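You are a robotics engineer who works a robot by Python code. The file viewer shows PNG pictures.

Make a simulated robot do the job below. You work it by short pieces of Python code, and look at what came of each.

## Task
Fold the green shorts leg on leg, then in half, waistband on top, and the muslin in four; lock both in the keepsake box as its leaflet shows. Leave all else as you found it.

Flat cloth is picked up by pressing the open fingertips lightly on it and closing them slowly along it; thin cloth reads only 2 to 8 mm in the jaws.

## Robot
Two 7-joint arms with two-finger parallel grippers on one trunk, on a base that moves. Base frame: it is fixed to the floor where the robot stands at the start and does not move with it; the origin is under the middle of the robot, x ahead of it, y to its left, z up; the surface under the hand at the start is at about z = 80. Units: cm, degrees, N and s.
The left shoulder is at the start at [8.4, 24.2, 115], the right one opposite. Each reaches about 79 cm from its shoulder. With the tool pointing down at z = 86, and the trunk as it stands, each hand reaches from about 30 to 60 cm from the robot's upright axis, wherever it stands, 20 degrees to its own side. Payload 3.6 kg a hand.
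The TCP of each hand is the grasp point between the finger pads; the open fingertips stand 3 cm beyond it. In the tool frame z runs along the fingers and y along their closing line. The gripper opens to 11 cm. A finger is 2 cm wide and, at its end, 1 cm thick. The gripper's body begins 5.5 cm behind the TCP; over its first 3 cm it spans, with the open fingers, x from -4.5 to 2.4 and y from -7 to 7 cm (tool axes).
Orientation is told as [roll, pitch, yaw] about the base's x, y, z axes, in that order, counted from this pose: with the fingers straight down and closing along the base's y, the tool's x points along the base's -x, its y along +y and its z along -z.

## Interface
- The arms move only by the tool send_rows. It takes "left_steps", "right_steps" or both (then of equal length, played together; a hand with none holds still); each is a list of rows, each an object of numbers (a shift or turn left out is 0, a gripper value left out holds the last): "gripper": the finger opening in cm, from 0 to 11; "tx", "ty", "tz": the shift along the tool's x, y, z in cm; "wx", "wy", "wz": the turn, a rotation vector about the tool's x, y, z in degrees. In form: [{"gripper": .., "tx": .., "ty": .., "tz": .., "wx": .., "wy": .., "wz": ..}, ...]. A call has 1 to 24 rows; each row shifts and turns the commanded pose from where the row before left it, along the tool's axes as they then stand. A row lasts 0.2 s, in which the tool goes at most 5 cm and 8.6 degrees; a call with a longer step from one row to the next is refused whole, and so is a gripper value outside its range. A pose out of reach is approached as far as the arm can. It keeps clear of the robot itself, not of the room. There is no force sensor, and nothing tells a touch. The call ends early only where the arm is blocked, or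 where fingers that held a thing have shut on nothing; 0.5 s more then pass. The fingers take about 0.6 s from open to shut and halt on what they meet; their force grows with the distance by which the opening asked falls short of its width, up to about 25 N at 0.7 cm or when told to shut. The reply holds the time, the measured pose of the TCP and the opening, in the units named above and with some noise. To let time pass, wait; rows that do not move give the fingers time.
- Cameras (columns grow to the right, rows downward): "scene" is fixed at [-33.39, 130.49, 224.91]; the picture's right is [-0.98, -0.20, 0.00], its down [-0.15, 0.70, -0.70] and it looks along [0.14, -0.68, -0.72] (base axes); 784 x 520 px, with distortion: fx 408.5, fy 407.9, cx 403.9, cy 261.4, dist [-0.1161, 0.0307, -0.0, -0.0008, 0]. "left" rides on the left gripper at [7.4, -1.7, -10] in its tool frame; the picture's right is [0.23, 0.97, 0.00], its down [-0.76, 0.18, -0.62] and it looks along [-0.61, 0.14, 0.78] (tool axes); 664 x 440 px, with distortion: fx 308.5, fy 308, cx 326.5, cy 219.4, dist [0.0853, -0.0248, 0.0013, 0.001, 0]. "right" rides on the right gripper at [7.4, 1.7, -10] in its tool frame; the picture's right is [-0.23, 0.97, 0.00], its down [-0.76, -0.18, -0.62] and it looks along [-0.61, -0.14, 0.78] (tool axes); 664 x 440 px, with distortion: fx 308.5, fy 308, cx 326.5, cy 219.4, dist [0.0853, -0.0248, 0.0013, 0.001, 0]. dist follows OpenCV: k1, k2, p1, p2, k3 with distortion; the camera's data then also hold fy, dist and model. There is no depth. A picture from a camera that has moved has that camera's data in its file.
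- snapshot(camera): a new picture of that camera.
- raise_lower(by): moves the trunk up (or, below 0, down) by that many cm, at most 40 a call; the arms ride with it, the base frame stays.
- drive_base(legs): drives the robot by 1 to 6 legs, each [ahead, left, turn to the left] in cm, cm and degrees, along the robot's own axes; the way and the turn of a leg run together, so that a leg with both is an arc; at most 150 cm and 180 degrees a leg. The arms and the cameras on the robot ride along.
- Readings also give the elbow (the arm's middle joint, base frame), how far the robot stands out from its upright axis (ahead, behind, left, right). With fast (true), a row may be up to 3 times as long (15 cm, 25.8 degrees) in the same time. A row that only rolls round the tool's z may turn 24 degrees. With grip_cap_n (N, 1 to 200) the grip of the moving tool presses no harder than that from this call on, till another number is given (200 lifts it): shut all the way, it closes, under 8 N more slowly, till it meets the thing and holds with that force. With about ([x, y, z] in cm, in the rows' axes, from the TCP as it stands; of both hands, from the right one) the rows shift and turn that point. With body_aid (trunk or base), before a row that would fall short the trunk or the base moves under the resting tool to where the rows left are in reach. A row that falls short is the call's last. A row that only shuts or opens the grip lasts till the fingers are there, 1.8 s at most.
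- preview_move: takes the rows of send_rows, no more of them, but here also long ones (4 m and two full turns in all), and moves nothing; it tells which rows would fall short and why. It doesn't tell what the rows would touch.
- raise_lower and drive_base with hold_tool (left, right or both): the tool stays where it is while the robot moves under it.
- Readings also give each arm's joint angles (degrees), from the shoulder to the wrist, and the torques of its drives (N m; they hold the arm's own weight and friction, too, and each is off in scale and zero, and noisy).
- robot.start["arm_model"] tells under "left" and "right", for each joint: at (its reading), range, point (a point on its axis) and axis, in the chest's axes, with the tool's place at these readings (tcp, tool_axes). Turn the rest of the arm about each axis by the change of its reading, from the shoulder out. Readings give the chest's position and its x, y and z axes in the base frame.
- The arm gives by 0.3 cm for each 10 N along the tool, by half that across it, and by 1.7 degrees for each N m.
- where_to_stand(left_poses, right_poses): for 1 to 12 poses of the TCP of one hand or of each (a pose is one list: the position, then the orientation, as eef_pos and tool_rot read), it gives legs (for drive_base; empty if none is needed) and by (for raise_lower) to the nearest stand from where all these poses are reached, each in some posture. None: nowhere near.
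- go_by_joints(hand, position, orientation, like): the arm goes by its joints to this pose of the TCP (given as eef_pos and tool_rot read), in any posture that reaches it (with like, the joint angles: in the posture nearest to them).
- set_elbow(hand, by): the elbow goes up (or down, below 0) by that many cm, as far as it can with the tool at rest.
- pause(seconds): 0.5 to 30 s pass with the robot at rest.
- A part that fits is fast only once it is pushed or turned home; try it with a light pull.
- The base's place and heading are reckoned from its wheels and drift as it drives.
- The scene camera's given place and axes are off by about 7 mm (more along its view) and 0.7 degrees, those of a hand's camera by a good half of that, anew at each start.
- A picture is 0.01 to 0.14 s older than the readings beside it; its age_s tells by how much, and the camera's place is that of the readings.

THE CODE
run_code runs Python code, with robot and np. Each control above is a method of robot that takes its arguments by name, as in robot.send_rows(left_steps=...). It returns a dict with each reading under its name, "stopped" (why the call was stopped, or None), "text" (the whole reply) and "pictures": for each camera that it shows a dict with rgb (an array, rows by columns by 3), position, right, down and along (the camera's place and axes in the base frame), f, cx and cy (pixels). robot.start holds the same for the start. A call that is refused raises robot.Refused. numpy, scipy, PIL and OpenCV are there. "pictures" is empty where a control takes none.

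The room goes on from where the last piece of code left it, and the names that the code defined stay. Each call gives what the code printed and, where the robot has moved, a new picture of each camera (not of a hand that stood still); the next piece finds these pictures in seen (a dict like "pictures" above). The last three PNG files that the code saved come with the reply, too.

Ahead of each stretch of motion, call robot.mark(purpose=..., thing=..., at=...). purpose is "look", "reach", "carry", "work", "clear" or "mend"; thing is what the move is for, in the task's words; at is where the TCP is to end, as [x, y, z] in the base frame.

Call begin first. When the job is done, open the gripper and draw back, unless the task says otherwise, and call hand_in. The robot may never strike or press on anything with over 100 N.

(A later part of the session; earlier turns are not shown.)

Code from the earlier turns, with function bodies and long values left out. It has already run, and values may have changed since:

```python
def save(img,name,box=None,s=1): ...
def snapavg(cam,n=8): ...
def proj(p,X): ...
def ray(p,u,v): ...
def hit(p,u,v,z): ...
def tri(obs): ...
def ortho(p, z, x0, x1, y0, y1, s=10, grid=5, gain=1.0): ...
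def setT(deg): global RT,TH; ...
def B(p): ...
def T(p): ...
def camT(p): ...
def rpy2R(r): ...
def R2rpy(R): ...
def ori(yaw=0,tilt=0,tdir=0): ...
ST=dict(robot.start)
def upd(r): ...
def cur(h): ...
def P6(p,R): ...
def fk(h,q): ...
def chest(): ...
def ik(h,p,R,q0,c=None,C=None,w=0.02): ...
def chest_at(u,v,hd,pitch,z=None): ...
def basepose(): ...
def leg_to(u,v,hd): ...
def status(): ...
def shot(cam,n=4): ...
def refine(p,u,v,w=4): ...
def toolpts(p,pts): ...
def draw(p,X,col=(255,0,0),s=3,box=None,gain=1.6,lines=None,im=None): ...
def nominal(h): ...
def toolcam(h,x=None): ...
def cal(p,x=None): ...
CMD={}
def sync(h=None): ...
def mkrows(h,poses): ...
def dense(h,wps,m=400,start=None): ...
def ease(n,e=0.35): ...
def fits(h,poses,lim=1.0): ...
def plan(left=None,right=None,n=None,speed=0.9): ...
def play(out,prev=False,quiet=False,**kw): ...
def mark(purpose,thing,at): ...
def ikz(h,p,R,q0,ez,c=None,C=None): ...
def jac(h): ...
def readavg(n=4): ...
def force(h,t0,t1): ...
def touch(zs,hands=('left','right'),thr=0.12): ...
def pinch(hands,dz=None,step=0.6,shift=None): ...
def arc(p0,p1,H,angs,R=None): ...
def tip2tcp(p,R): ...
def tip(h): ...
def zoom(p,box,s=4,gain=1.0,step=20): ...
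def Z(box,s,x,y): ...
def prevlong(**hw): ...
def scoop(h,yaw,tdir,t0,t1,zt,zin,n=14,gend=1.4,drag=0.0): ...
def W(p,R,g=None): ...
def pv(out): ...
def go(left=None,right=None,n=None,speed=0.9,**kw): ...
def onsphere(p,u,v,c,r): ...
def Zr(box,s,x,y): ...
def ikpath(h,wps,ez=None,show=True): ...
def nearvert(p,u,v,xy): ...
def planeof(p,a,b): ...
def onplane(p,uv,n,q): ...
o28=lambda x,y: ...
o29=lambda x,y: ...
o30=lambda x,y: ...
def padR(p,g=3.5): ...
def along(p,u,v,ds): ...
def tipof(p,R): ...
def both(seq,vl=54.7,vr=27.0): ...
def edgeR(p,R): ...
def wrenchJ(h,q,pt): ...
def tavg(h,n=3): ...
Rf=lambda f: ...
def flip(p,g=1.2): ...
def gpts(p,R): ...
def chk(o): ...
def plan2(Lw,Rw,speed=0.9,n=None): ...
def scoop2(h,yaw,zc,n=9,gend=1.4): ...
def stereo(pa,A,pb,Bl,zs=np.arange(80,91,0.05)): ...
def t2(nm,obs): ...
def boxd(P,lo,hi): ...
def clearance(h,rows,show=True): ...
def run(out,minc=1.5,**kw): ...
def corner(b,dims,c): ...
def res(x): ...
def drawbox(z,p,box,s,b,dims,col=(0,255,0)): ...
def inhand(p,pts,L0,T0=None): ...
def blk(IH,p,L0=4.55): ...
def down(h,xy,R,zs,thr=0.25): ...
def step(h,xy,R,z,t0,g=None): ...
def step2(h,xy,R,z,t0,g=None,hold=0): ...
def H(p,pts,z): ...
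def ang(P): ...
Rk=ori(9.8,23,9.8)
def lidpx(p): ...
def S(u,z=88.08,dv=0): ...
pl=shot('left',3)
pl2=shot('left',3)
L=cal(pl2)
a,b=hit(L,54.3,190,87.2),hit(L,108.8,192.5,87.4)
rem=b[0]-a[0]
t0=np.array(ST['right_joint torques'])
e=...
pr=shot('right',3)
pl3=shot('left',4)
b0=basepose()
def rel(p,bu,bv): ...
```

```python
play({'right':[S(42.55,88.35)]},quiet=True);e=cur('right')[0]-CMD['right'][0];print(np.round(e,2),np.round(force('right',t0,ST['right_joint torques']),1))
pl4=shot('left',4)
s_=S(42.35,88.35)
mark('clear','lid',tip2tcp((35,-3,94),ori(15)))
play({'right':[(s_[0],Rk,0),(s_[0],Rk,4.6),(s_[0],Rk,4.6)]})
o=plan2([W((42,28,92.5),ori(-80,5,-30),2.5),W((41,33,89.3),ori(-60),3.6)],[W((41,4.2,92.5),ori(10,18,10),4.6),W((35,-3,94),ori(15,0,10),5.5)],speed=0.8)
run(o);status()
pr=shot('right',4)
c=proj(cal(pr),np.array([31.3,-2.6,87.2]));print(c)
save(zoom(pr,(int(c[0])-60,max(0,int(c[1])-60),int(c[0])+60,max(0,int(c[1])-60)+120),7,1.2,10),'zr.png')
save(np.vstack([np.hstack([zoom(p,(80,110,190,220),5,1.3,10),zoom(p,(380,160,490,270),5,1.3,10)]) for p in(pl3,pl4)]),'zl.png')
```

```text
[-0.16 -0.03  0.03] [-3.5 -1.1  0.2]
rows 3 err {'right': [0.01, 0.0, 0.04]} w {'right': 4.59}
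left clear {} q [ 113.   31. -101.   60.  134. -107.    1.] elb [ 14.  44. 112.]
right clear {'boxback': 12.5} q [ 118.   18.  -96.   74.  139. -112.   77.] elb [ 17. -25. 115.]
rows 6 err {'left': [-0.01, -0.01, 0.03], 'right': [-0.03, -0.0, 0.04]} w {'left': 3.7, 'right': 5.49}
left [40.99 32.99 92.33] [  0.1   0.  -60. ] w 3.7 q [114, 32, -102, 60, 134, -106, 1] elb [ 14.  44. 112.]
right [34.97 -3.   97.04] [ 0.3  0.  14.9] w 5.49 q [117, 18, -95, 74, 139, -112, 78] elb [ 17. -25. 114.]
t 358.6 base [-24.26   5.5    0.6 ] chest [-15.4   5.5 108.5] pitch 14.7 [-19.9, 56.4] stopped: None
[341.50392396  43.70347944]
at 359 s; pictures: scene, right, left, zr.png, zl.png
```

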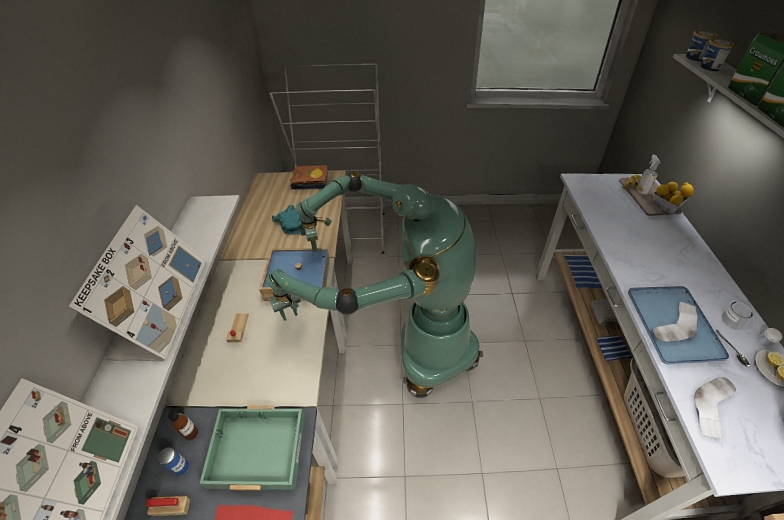

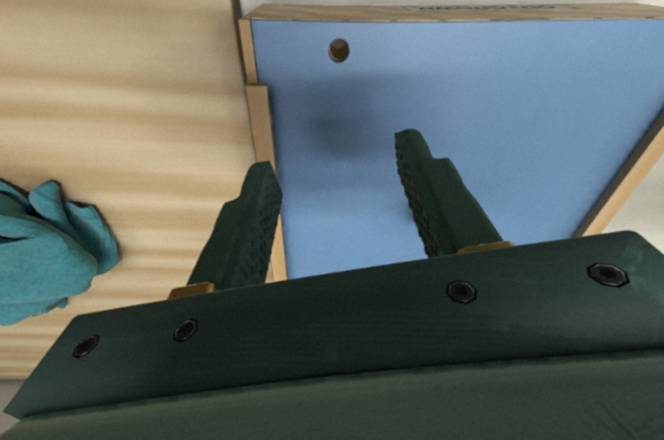

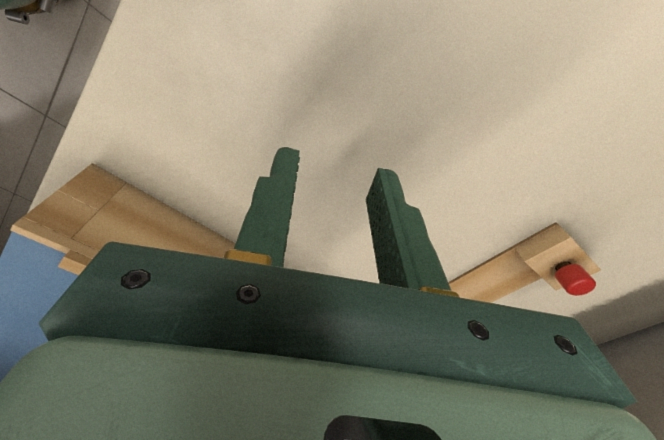

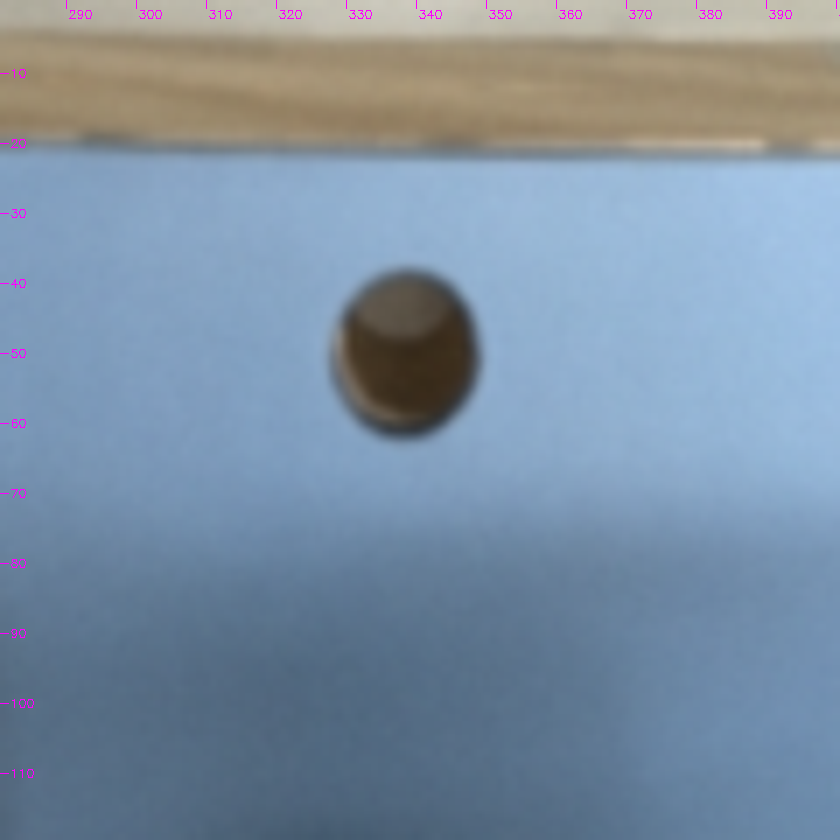

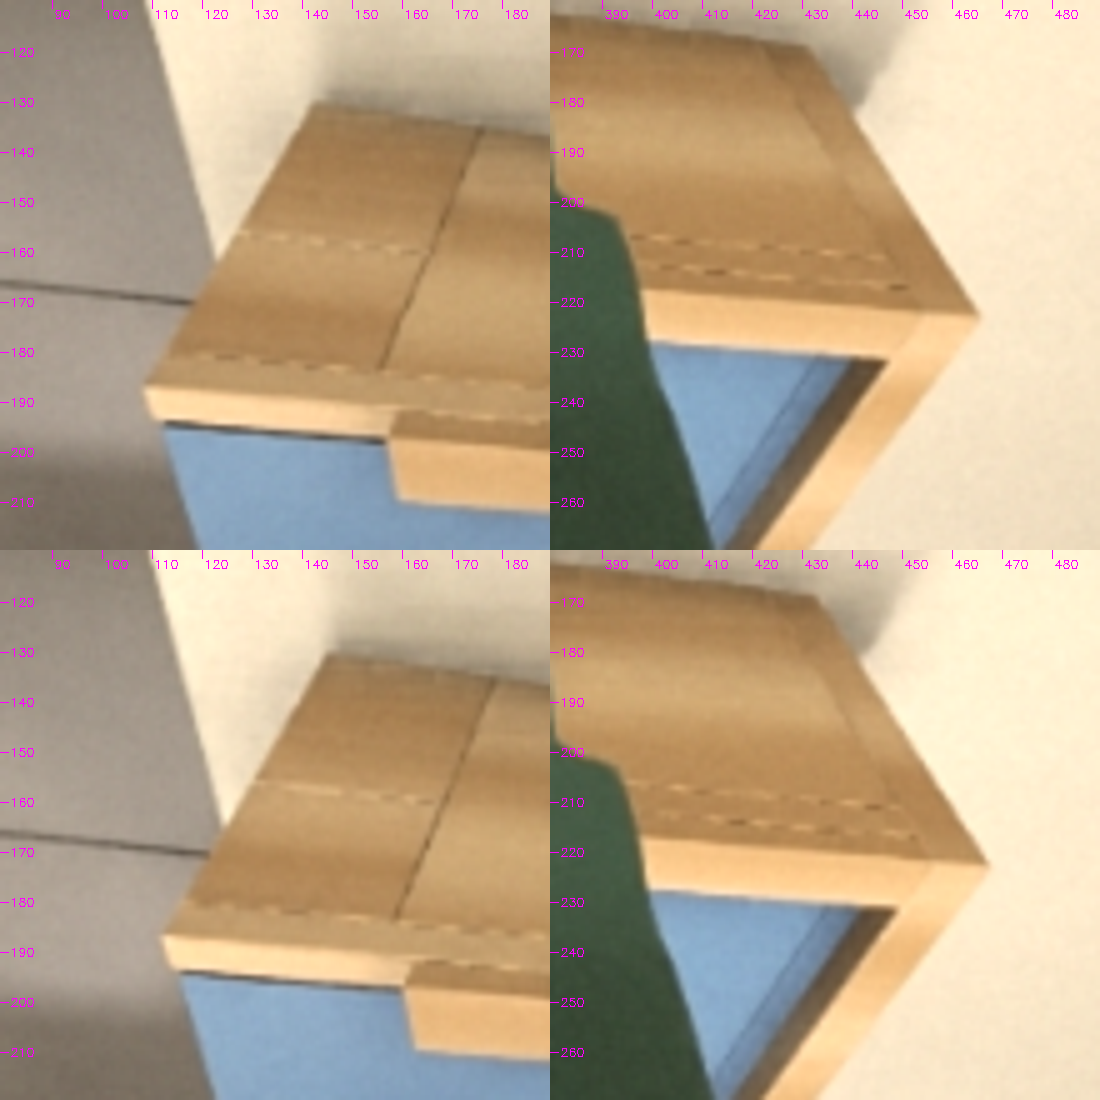

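```python
A=cal(pr);HO=hit(A,338.5,50,87.15);print('hole',HO,[round(np.linalg.norm(hit(A,*uv,87.15)-HO),2) for uv in[(327.8,50.5),(349.2,50),(338.5,37.8),(338,62.3)]])
PH=pr
mark('reach','pin',tip2tcp((65.7,37,84),ori(-45)))
go(right=[W((24,-9,94),ori(45,18,50),5.8),W((12.8,-14,92.3),ori(75,38,75),6)],speed=0.9)
leg=leg_to(-2.5,6,0.3);print(leg)
r=upd(robot.drive_base(legs=[leg]));print(r['stopped']);sync();status()
pl=shot('left',4);pr=shot('right',4)
save(flip(pr,1.1),'rf.png',None,2)
```

```text
hole [31.60842731 -2.74410921 87.15      ] [np.float64(0.59), np.float64(0.59), np.float64(0.57), np.float64(0.6)]
right clear {} q [ 81.  86. -61. 142. 126. -69.  -4.] elb [ -8. -50. 107.]
rows 11 err {'right': [0.05, -0.03, 0.03]} w {'right': 6.08}
[21.77, 0.33, -0.3]
None
left [62.56 33.28 92.34] [  0.    0.  -60.2] w 3.7 q [114, 32, -102, 61, 134, -106, 1] elb [ 36.  44. 112.]
right [ 33.86 -15.51  94.67] [ -0.2 -38.1  75.1] w 6.08 q [89, 87, -70, 144, 125, -67, -4] elb [ 12. -49. 108.]
t 364.8 base [-2.86  6.18  0.3 ] chest [  6.1   5.9 108.5] pitch 14.7 [-19.9, 56.4] stopped: None
at 365 s; pictures: scene, right, left, rf.png
```

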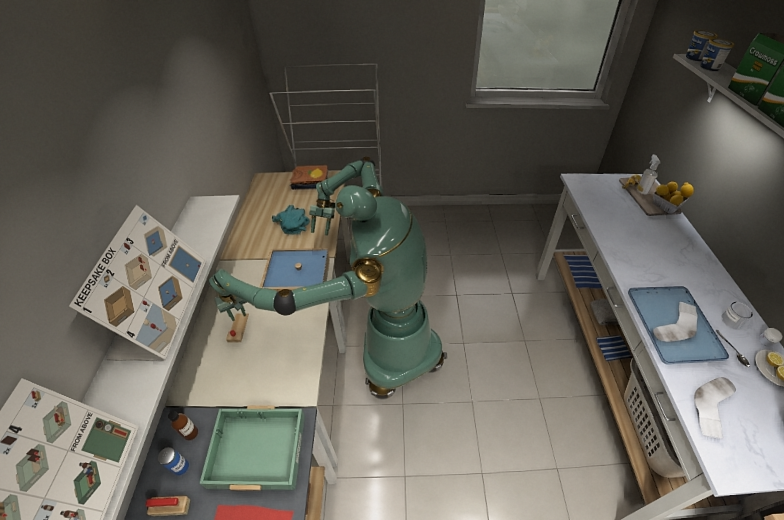

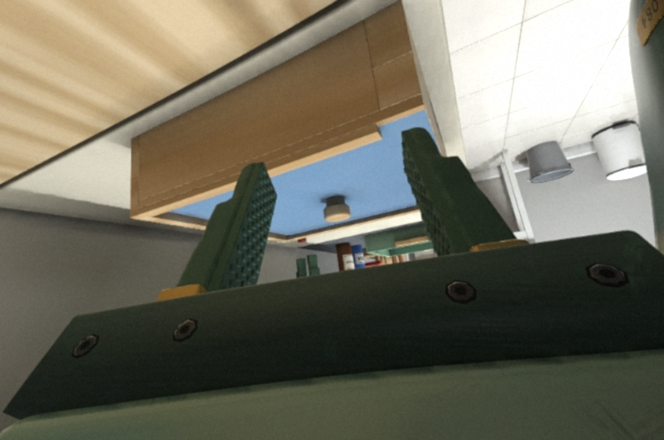

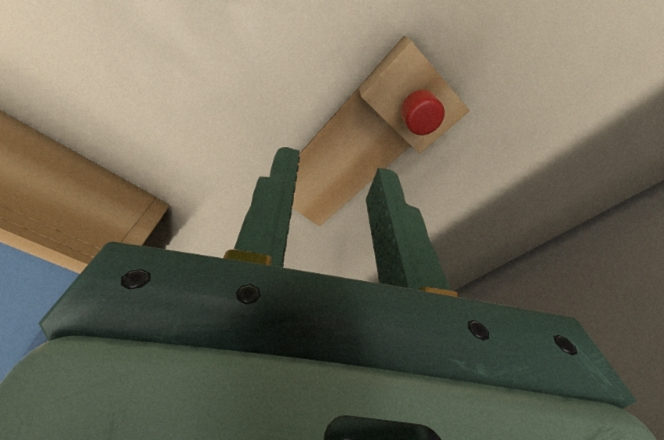

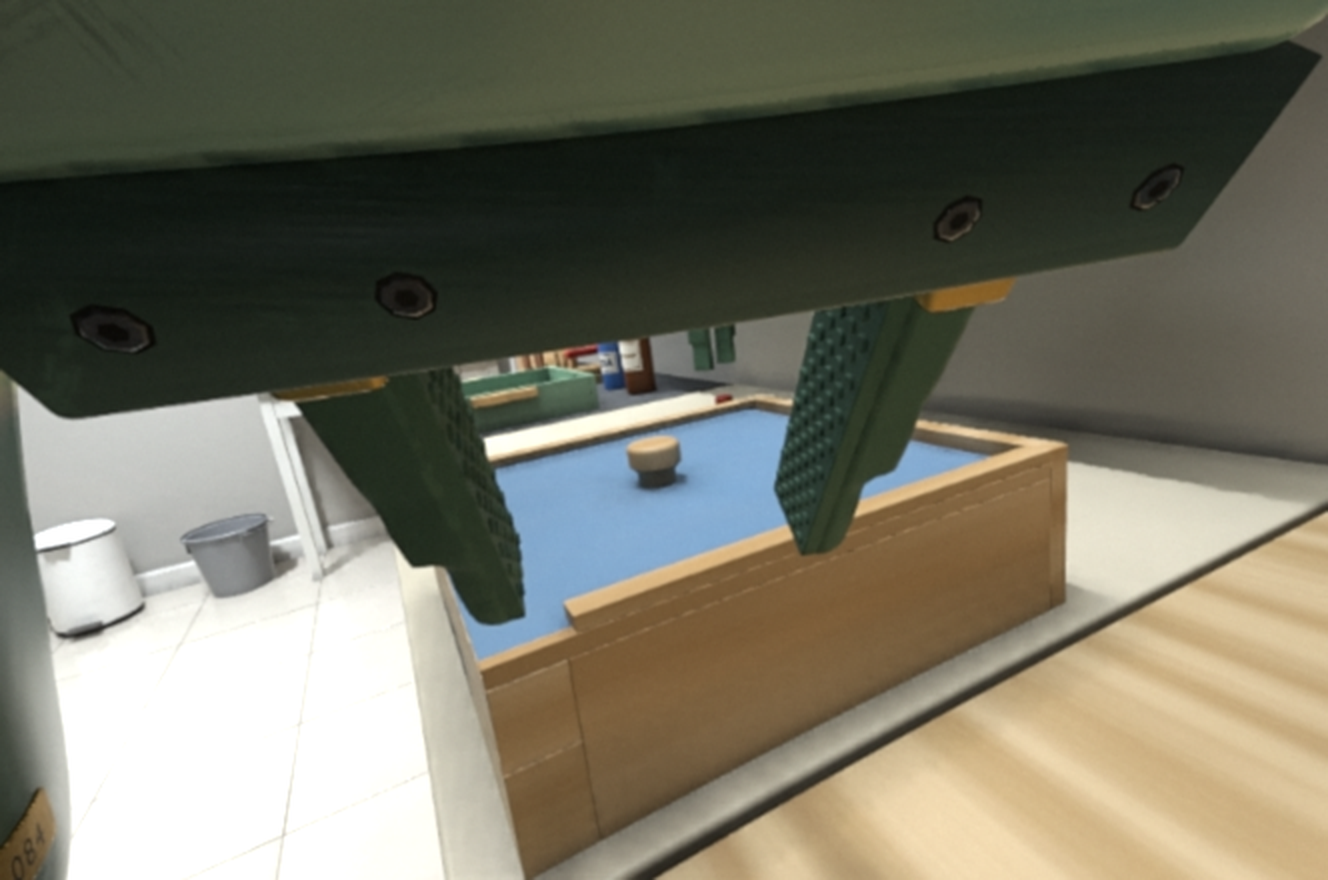

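```python
save(zoom(pl,(390,75,460,150),10,1.4,10),'z0.png');PP0=pl
P0=hit(cal(pl),425.3,116,84.7);print(P0)
Rg=ori(-75)
go(left=[W((P0[0],P0[1],86.8),Rg,3.7)],n=4)
pl=shot('left',4);print(cur('left')[0])
save(zoom(pl,(280,90,400,200),8,1.4,10),'zl.png')
```

```text
[65.52395423 37.73780946 84.7       ]
left clear {'shelf': 2.9, 'leaflet': 4.8, 'boxback': 14.5} q [ 108.   27.  -98.   42.  131. -107.  -27.] elb [ 37.  42. 109.]
rows 4 err {'left': [-0.06, 0.01, 0.02]} w {'left': 3.7}
[65.46014969 37.75225824 89.82      ]
at 366 s; pictures: scene, left, z0.png, zl.png
```

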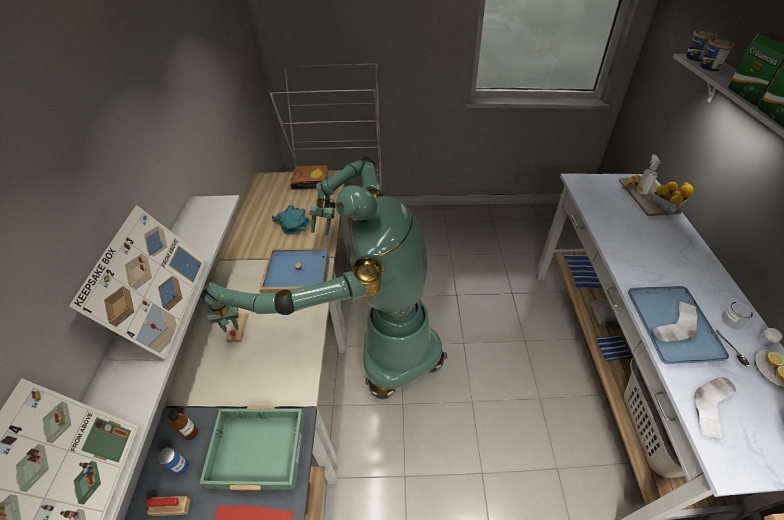

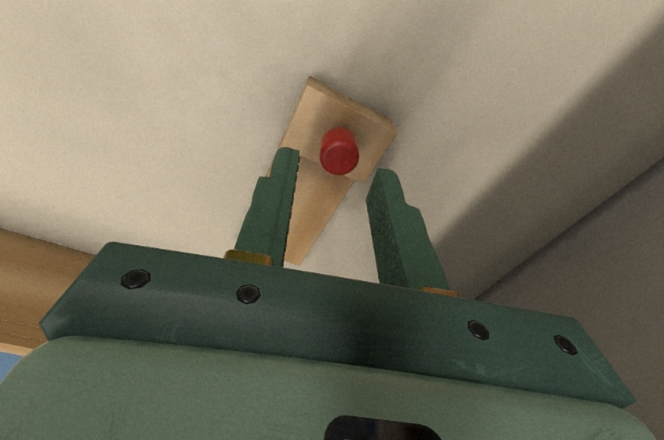

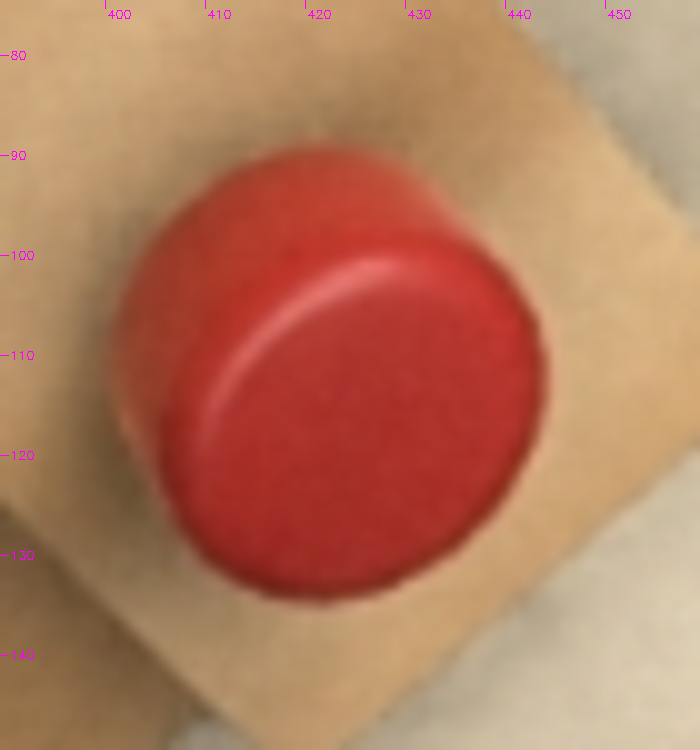

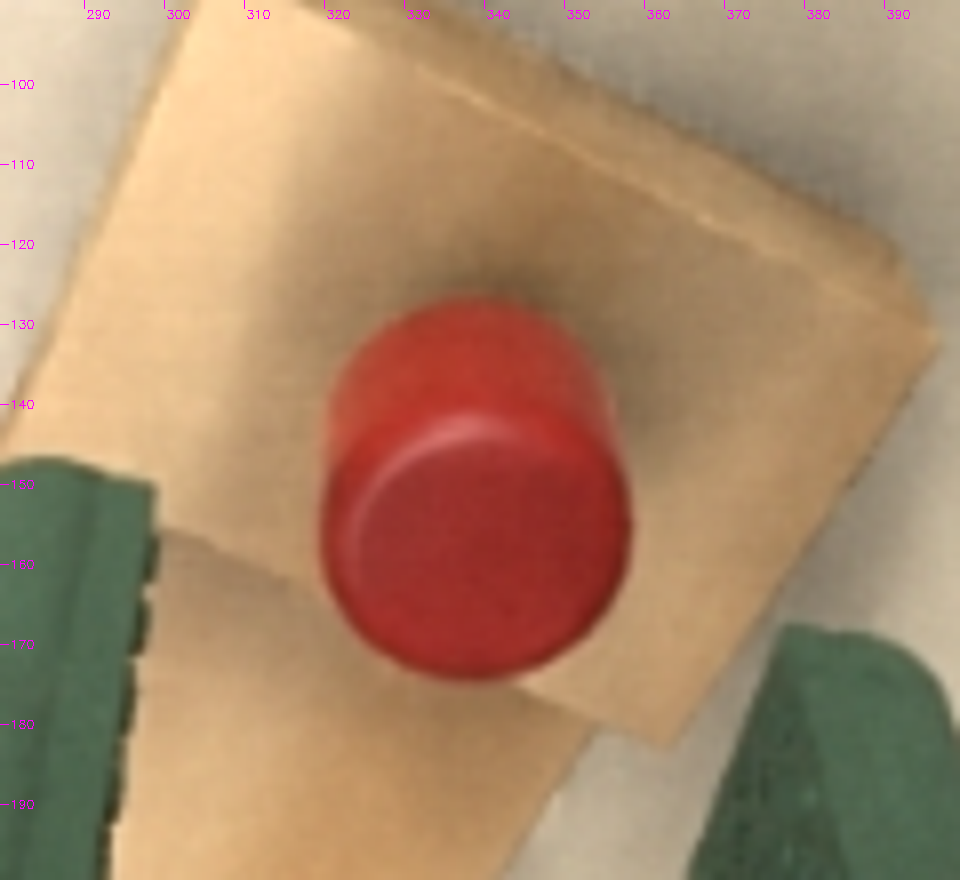

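```python
L=cal(pl)
PT=t2('pin top',[(L,339.3,156.7),(cal(PP0),425,116)])
print('r',[round(np.linalg.norm(hit(L,*uv,PT[2])-PT),2) for uv in[(319.7,157),(358.7,156),(338.5,175)]],'tool',np.round(pl['R'].T@(PT-pl['tcp']),2))
for dz in(1.0,1.3,1.6): print(dz,np.round(hit(L,339,126.6,PT[2]-dz)-PT,2))
print('holder top',t2('hc',[(L,397,132),(cal(PP0),468.5,111)]))
```

```text
pin top [65.82 37.68 84.15] [[-0.4, -0.7], [0.1, 0.8]]
r [np.float64(1.08), np.float64(1.1), np.float64(1.21)] tool [-0.19  0.34  5.67]
1.0 [-0.62  1.12 -1.  ]
1.3 [-0.55  1.02 -1.3 ]
1.6 [-0.49  0.92 -1.6 ]
hc [68.87 39.65 81.5 ] [[-0.0, -0.1], [0.0, 0.1]]
holder top [68.86872164 39.6507744  81.4971516 ]
at 366 s; pictures: none, as the robot has not moved
```

```python
PT=hit(L,339.3,156.7,84.4);g3=PT[:2]-(cur('left')[0]-CMD['left'][0])[:2];print(g3)
o=plan(left=[W((*g3,85.6),Rg,3.5),W((*g3,83.75),Rg,3.2)],n=3)
o['left']+=[W((*g3,83.75),Rg,g) for g in(2.4,1.7,0,0)]
run(o)
pl=shot('left',4);PG=pl;print(cur('left')[0])
save(zoom(pl,(280,110,400,220),8,1.4,10),'zl.png')
```

```text
[65.85492638 37.74168367]
left clear {'shelf': 5.7, 'leaflet': 7.3} q [ 105.   26.  -97.   39.  128. -103.  -30.] elb [ 37.  41. 108.]
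rows 7 err {'left': [-0.03, -0.0, 0.0]} w {'left': 2.02}
[65.82666949 37.73948177 86.75      ]
at 368 s; pictures: scene, left, zl.png
```

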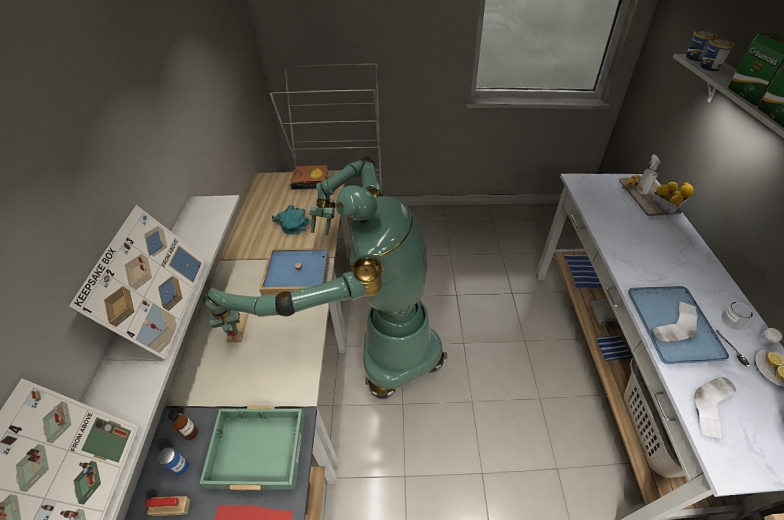

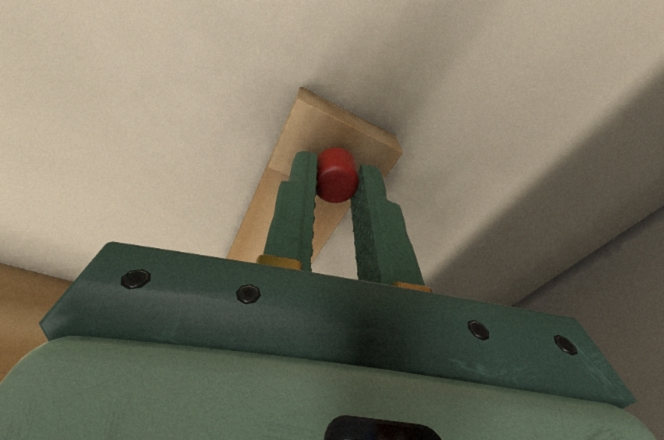

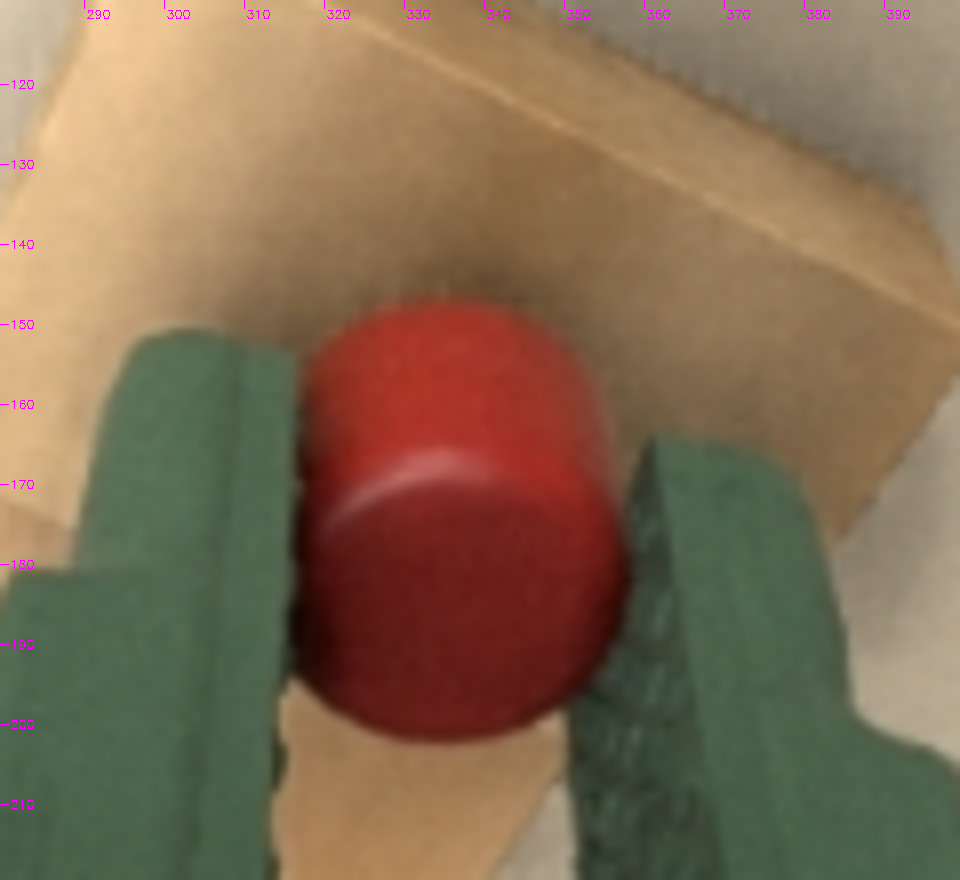

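```python
Ri=ori(-75)
mark('carry','pin',tip2tcp((31.6,-2.5,88.2),Ri))
go(left=[W((*g3,87.8),Rg)],n=4)
print(cur('left')[0]-CMD['left'][0],ST['left_width'])
p_=shot('left',2);save(zoom(p_,(260,40,420,220),5,1.4,20),'z0.png')
o=plan(left=[W((58,32.5,90.8),Ri),W((43,20,94.5),Ri),W((33,4,94.5),Ri),W((31.5,-2.4,92.6),Ri)],speed=0.8)
n=len(o['left']);o['right']=[(CMD['right'][0],CMD['right'][1],float(max(1.5,6-0.6*(i+1)))) for i in range(n)]
run(o);status()
pl=shot('left',4);pr=shot('right',4)
save(zoom(pl,(280,90,400,220),7,1.4,10),'zl.png')
save(np.ascontiguousarray(zoom(pr,(350,90,490,240),7,1.1,10)),'zr.png')
```

```text
left clear {'shelf': 3.8, 'leaflet': 5.4} q [ 108.   26.  -96.   39.  130. -109.  -27.] elb [ 37.  41. 110.]
rows 4 err {'left': [-0.08, 0.01, 0.11]} w {'left': 2.02}
[-0.0769754   0.00904565  0.11      ] 2.02
left clear {'shelf': 2.6, 'leaflet': 4.7, 'boxback': 10.7} q [131.  -3. -98. 106. 139. -89.  56.] elb [ 36.  25. 121.]
right clear {} q [ 47.  83. -26. 142. 126. -75.  -1.] elb [ 13. -49. 105.]
rows 17 err {'left': [-0.07, -0.0, 0.03], 'right': [-0.03, 0.06, 0.07]} w {'left': 2.02, 'right': 1.48}
left [31.43 -2.4  95.63] [  0.    0.1 -74.8] w 2.02 q [132, -4, -99, 106, 140, -87, 55] elb [ 36.  25. 122.]
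right [ 33.83 -15.46  94.74] [ -0.2 -38.2  75.2] w 1.48 q [89, 87, -70, 144, 125, -67, -4] elb [ 12. -49. 108.]
t 373.6 base [-2.87  6.17  0.3 ] chest [  6.1   6.  108.6] pitch 14.7 [-19.9, 56.4] stopped: None
at 374 s; pictures: scene, right, left, z0.png, zl.png, zr.png
```

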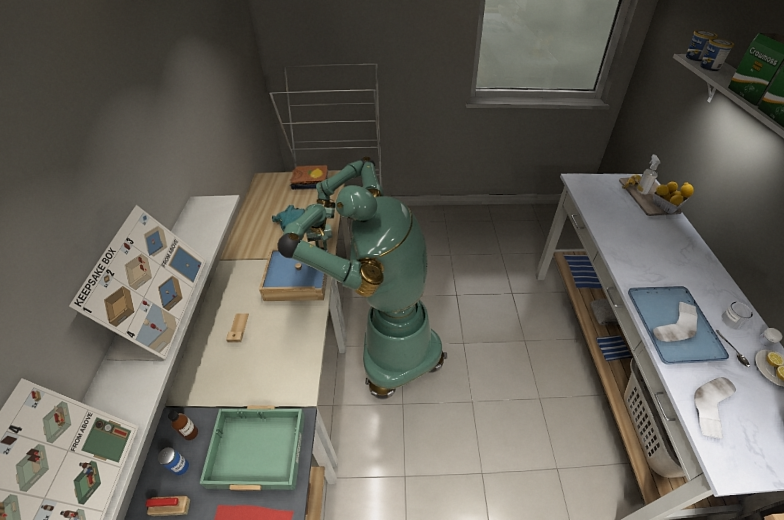

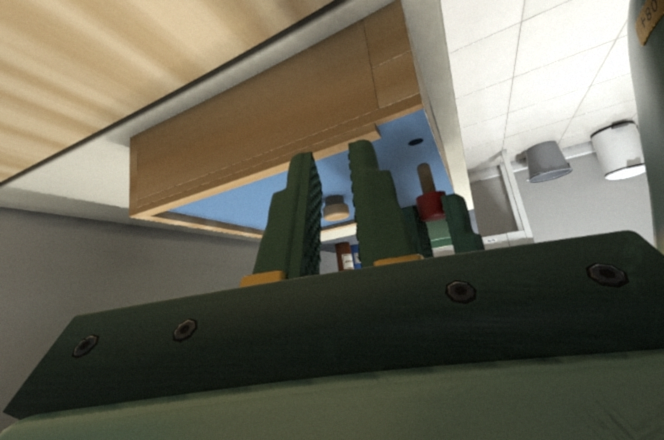

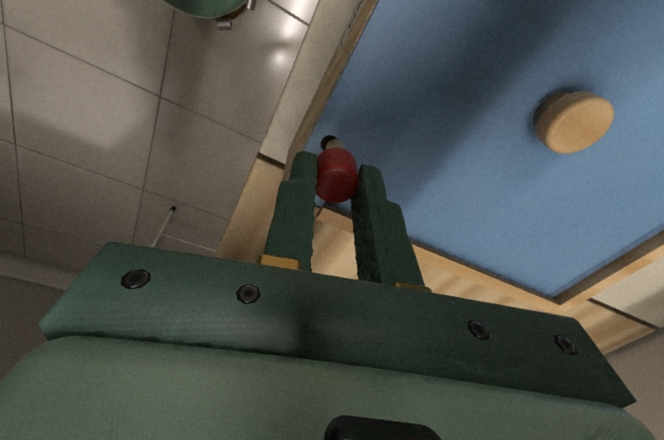

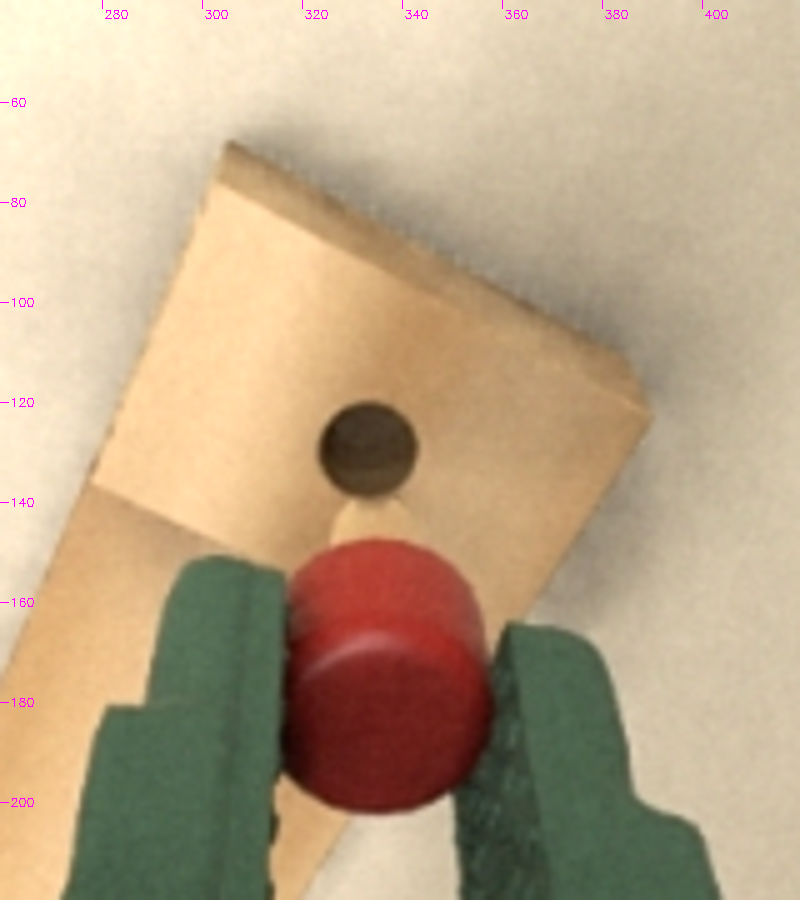

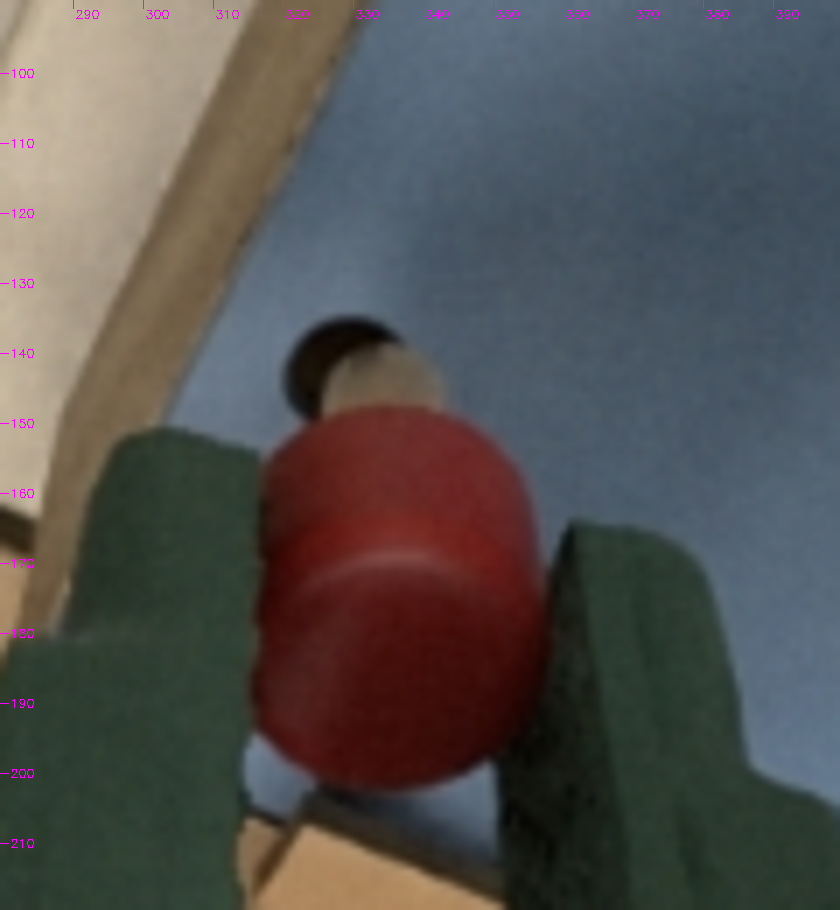

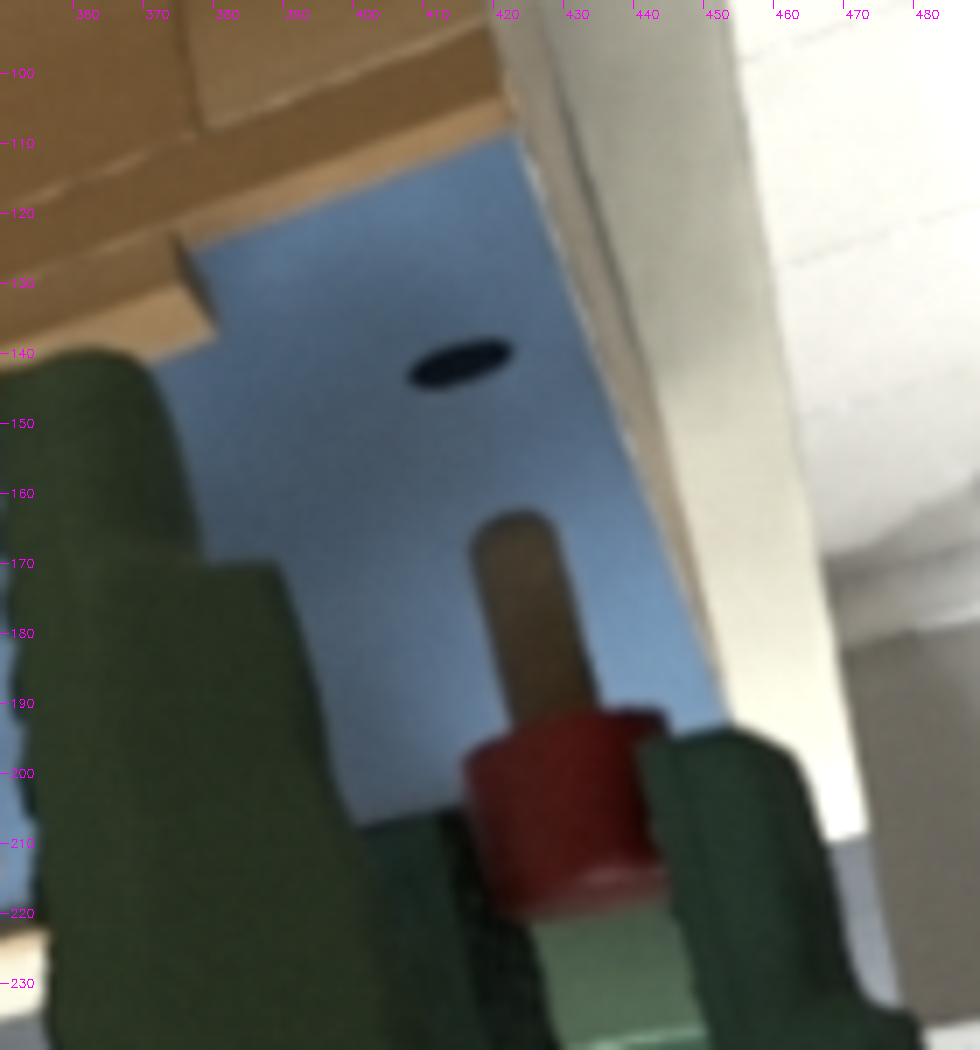

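```python
L,A=cal(pl),cal(pr)
Hh=t2('hole',[(L,329.3,142.8),(A,415.2,141.7)])
Tp=t2('pin tip',[(L,334.5,146.3),(A,422.8,165)])
Hd=t2('head top',[(L,336,184),(A,432.5,217.5)])
print('offset',np.round(Hh-Tp,2),'axis',np.round(Hd-Tp,2))
tp=tip('left')+(Hh-Tp)+[0,0,0.35];print(tp)
mark('work','pin',tip2tcp((tp[0],tp[1],tp[2]-2.9),Ri))
go(left=[W(tp,Ri)],n=3)
pl=shot('left',4);pr=shot('right',4)
save(np.hstack([zoom(pl,(305,125,365,185),10,1.6,10),zoom(pr,(388,120,448,180),10,1.4,10)]),'z.png')
```

```text
hole [31.5  -2.97 87.67] [[0.6, 0.3], [0.5, -0.3]]
pin tip [31.42 -2.32 89.41] [[-0.1, -0.1], [-0.1, 0.0]]
head top [31.5  -2.27 93.52] [[1.5, 1.0], [1.1, -0.6]]
offset [ 0.07 -0.66 -1.74] axis [0.07 0.04 4.11]
[31.574588   -3.05562496 91.20775867]
left clear {} q [ 130.   -5. -100.  105.  137.  -86.   55.] elb [ 36.  25. 121.]
rows 3 err {'left': [-0.07, -0.03, 0.04]} w {'left': 2.02}
at 375 s; pictures: scene, left, z.png
```

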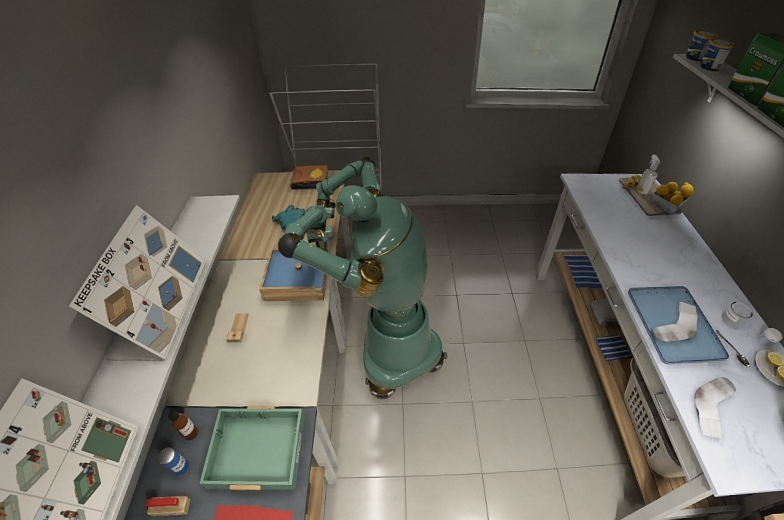

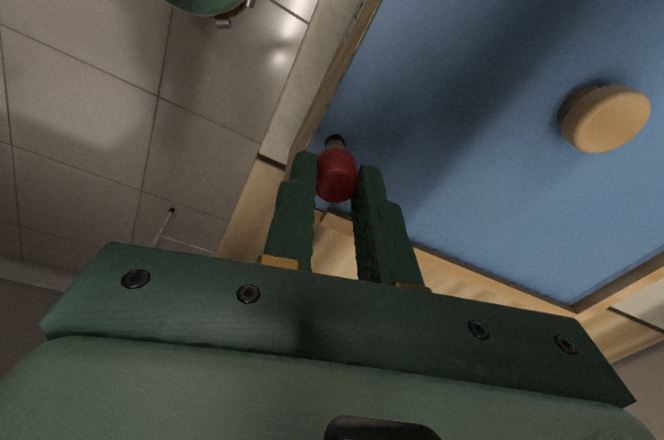

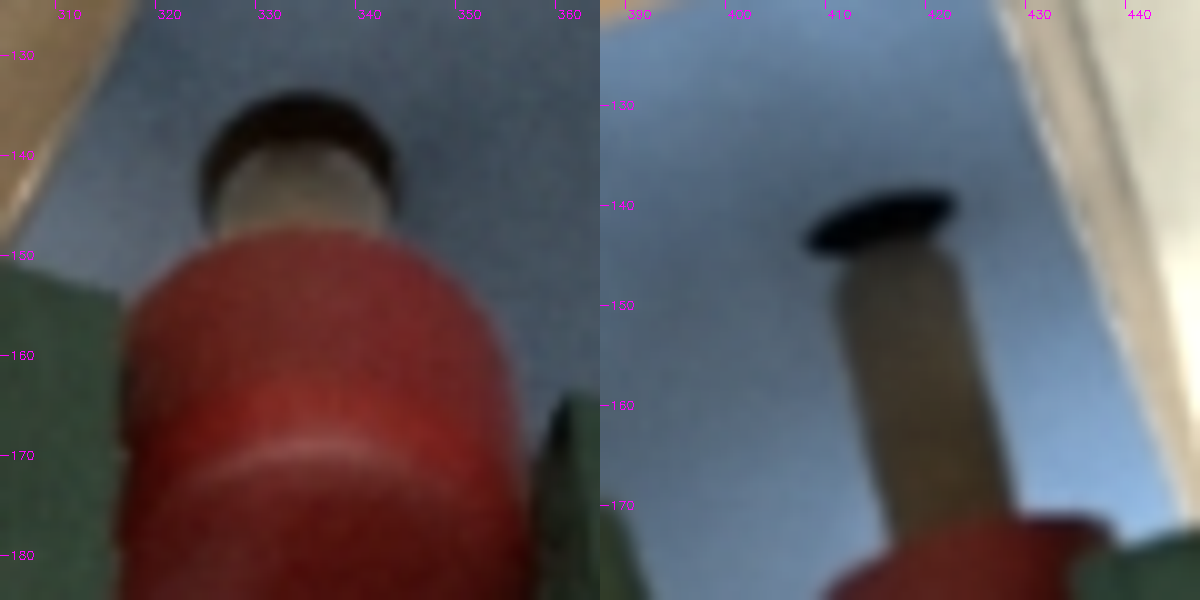

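```python
xy=(tp[0]-0.02,tp[1]+0.03)
down('left',xy,Ri,[90.5,89.7,89.0,88.6,88.3,88.0,87.7],thr=0.3)
pl=shot('left',3);pr=shot('right',4)
save(np.hstack([zoom(pl,(295,125,375,205),8,1.6,10),zoom(pr,(378,115,458,195),8,1.5,10)]),'z.png')
```

```text
tip z 90.5 err [-0.09 -0.06  0.04] F [ 0.6 -0.5  1.2] w 2.02
tip z 89.7 err [-0.04 -0.01  0.2 ] F [-0.6  3.3  6.8] w 2.02
tip z 89.0 err [-0.06  0.    0.13] F [0.8 1.3 4.2] w 2.02
tip z 88.6 err [-0.02 -0.03  0.15] F [0.7 1.2 4.2] w 2.02
tip z 88.3 err [-0.03 -0.05  0.14] F [0.2 2.4 5.3] w 2.02
tip z 88.0 err [-0.01 -0.06  0.35] F [ 0.   3.7 11.1] w 2.02
at 378 s; pictures: scene, left, z.png
```

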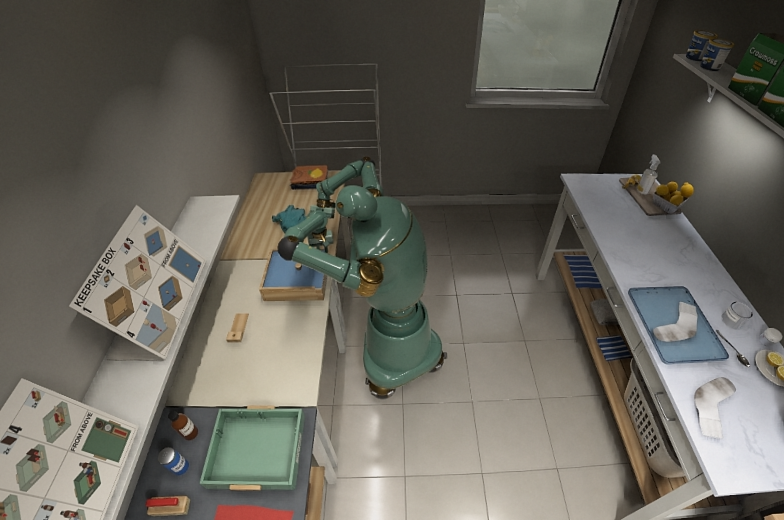

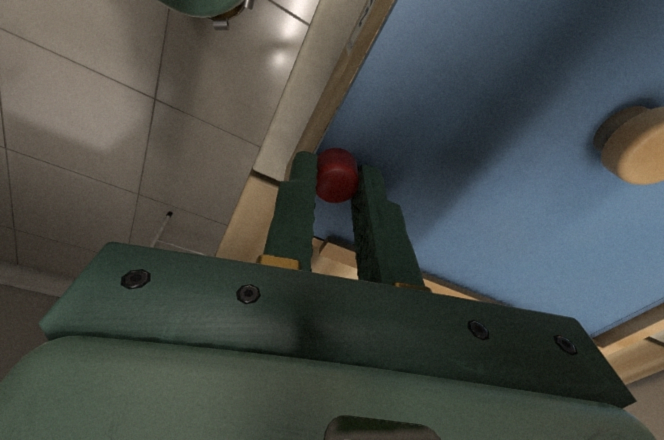

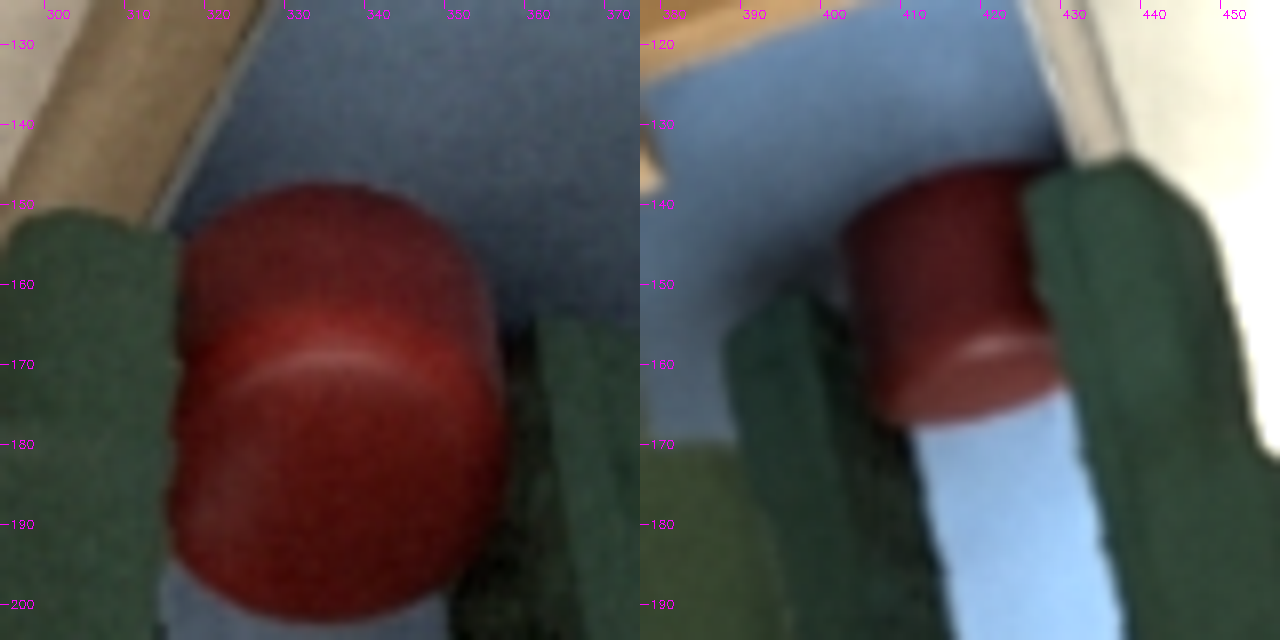

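```python
t0=np.array(ST['left_joint torques'])
step2('left',xy,Ri,87.8,t0)
pA=shot('right',4)
step2('left',xy,Ri,88.3,t0)
t1=np.array(ST['left_joint torques'])
step2('left',xy,Ri,88.5,t1,hold=1)
pB=shot('right',4)
save(np.hstack([zoom(p,(368,95,448,185),8,1.5,10) for p in(pA,pB)]),'z.png')
```

```text
cmd 87.8 tip [31.55 -3.07 88.31] err [-0.01 -0.05  0.51] F [ 3.  -3.2  3.4] w 2.02 
cmd 88.3 tip [31.56 -3.07 88.31] err [ 0.   -0.05  0.01] F [ 2.5 -1.8 -8.4] w 2.02 
cmd 88.5 tip [31.52 -3.06 88.46] err [-0.03 -0.05 -0.04] F [-1.7  0.9 -1.5] w 2.02
at 379 s; pictures: scene, z.png
```

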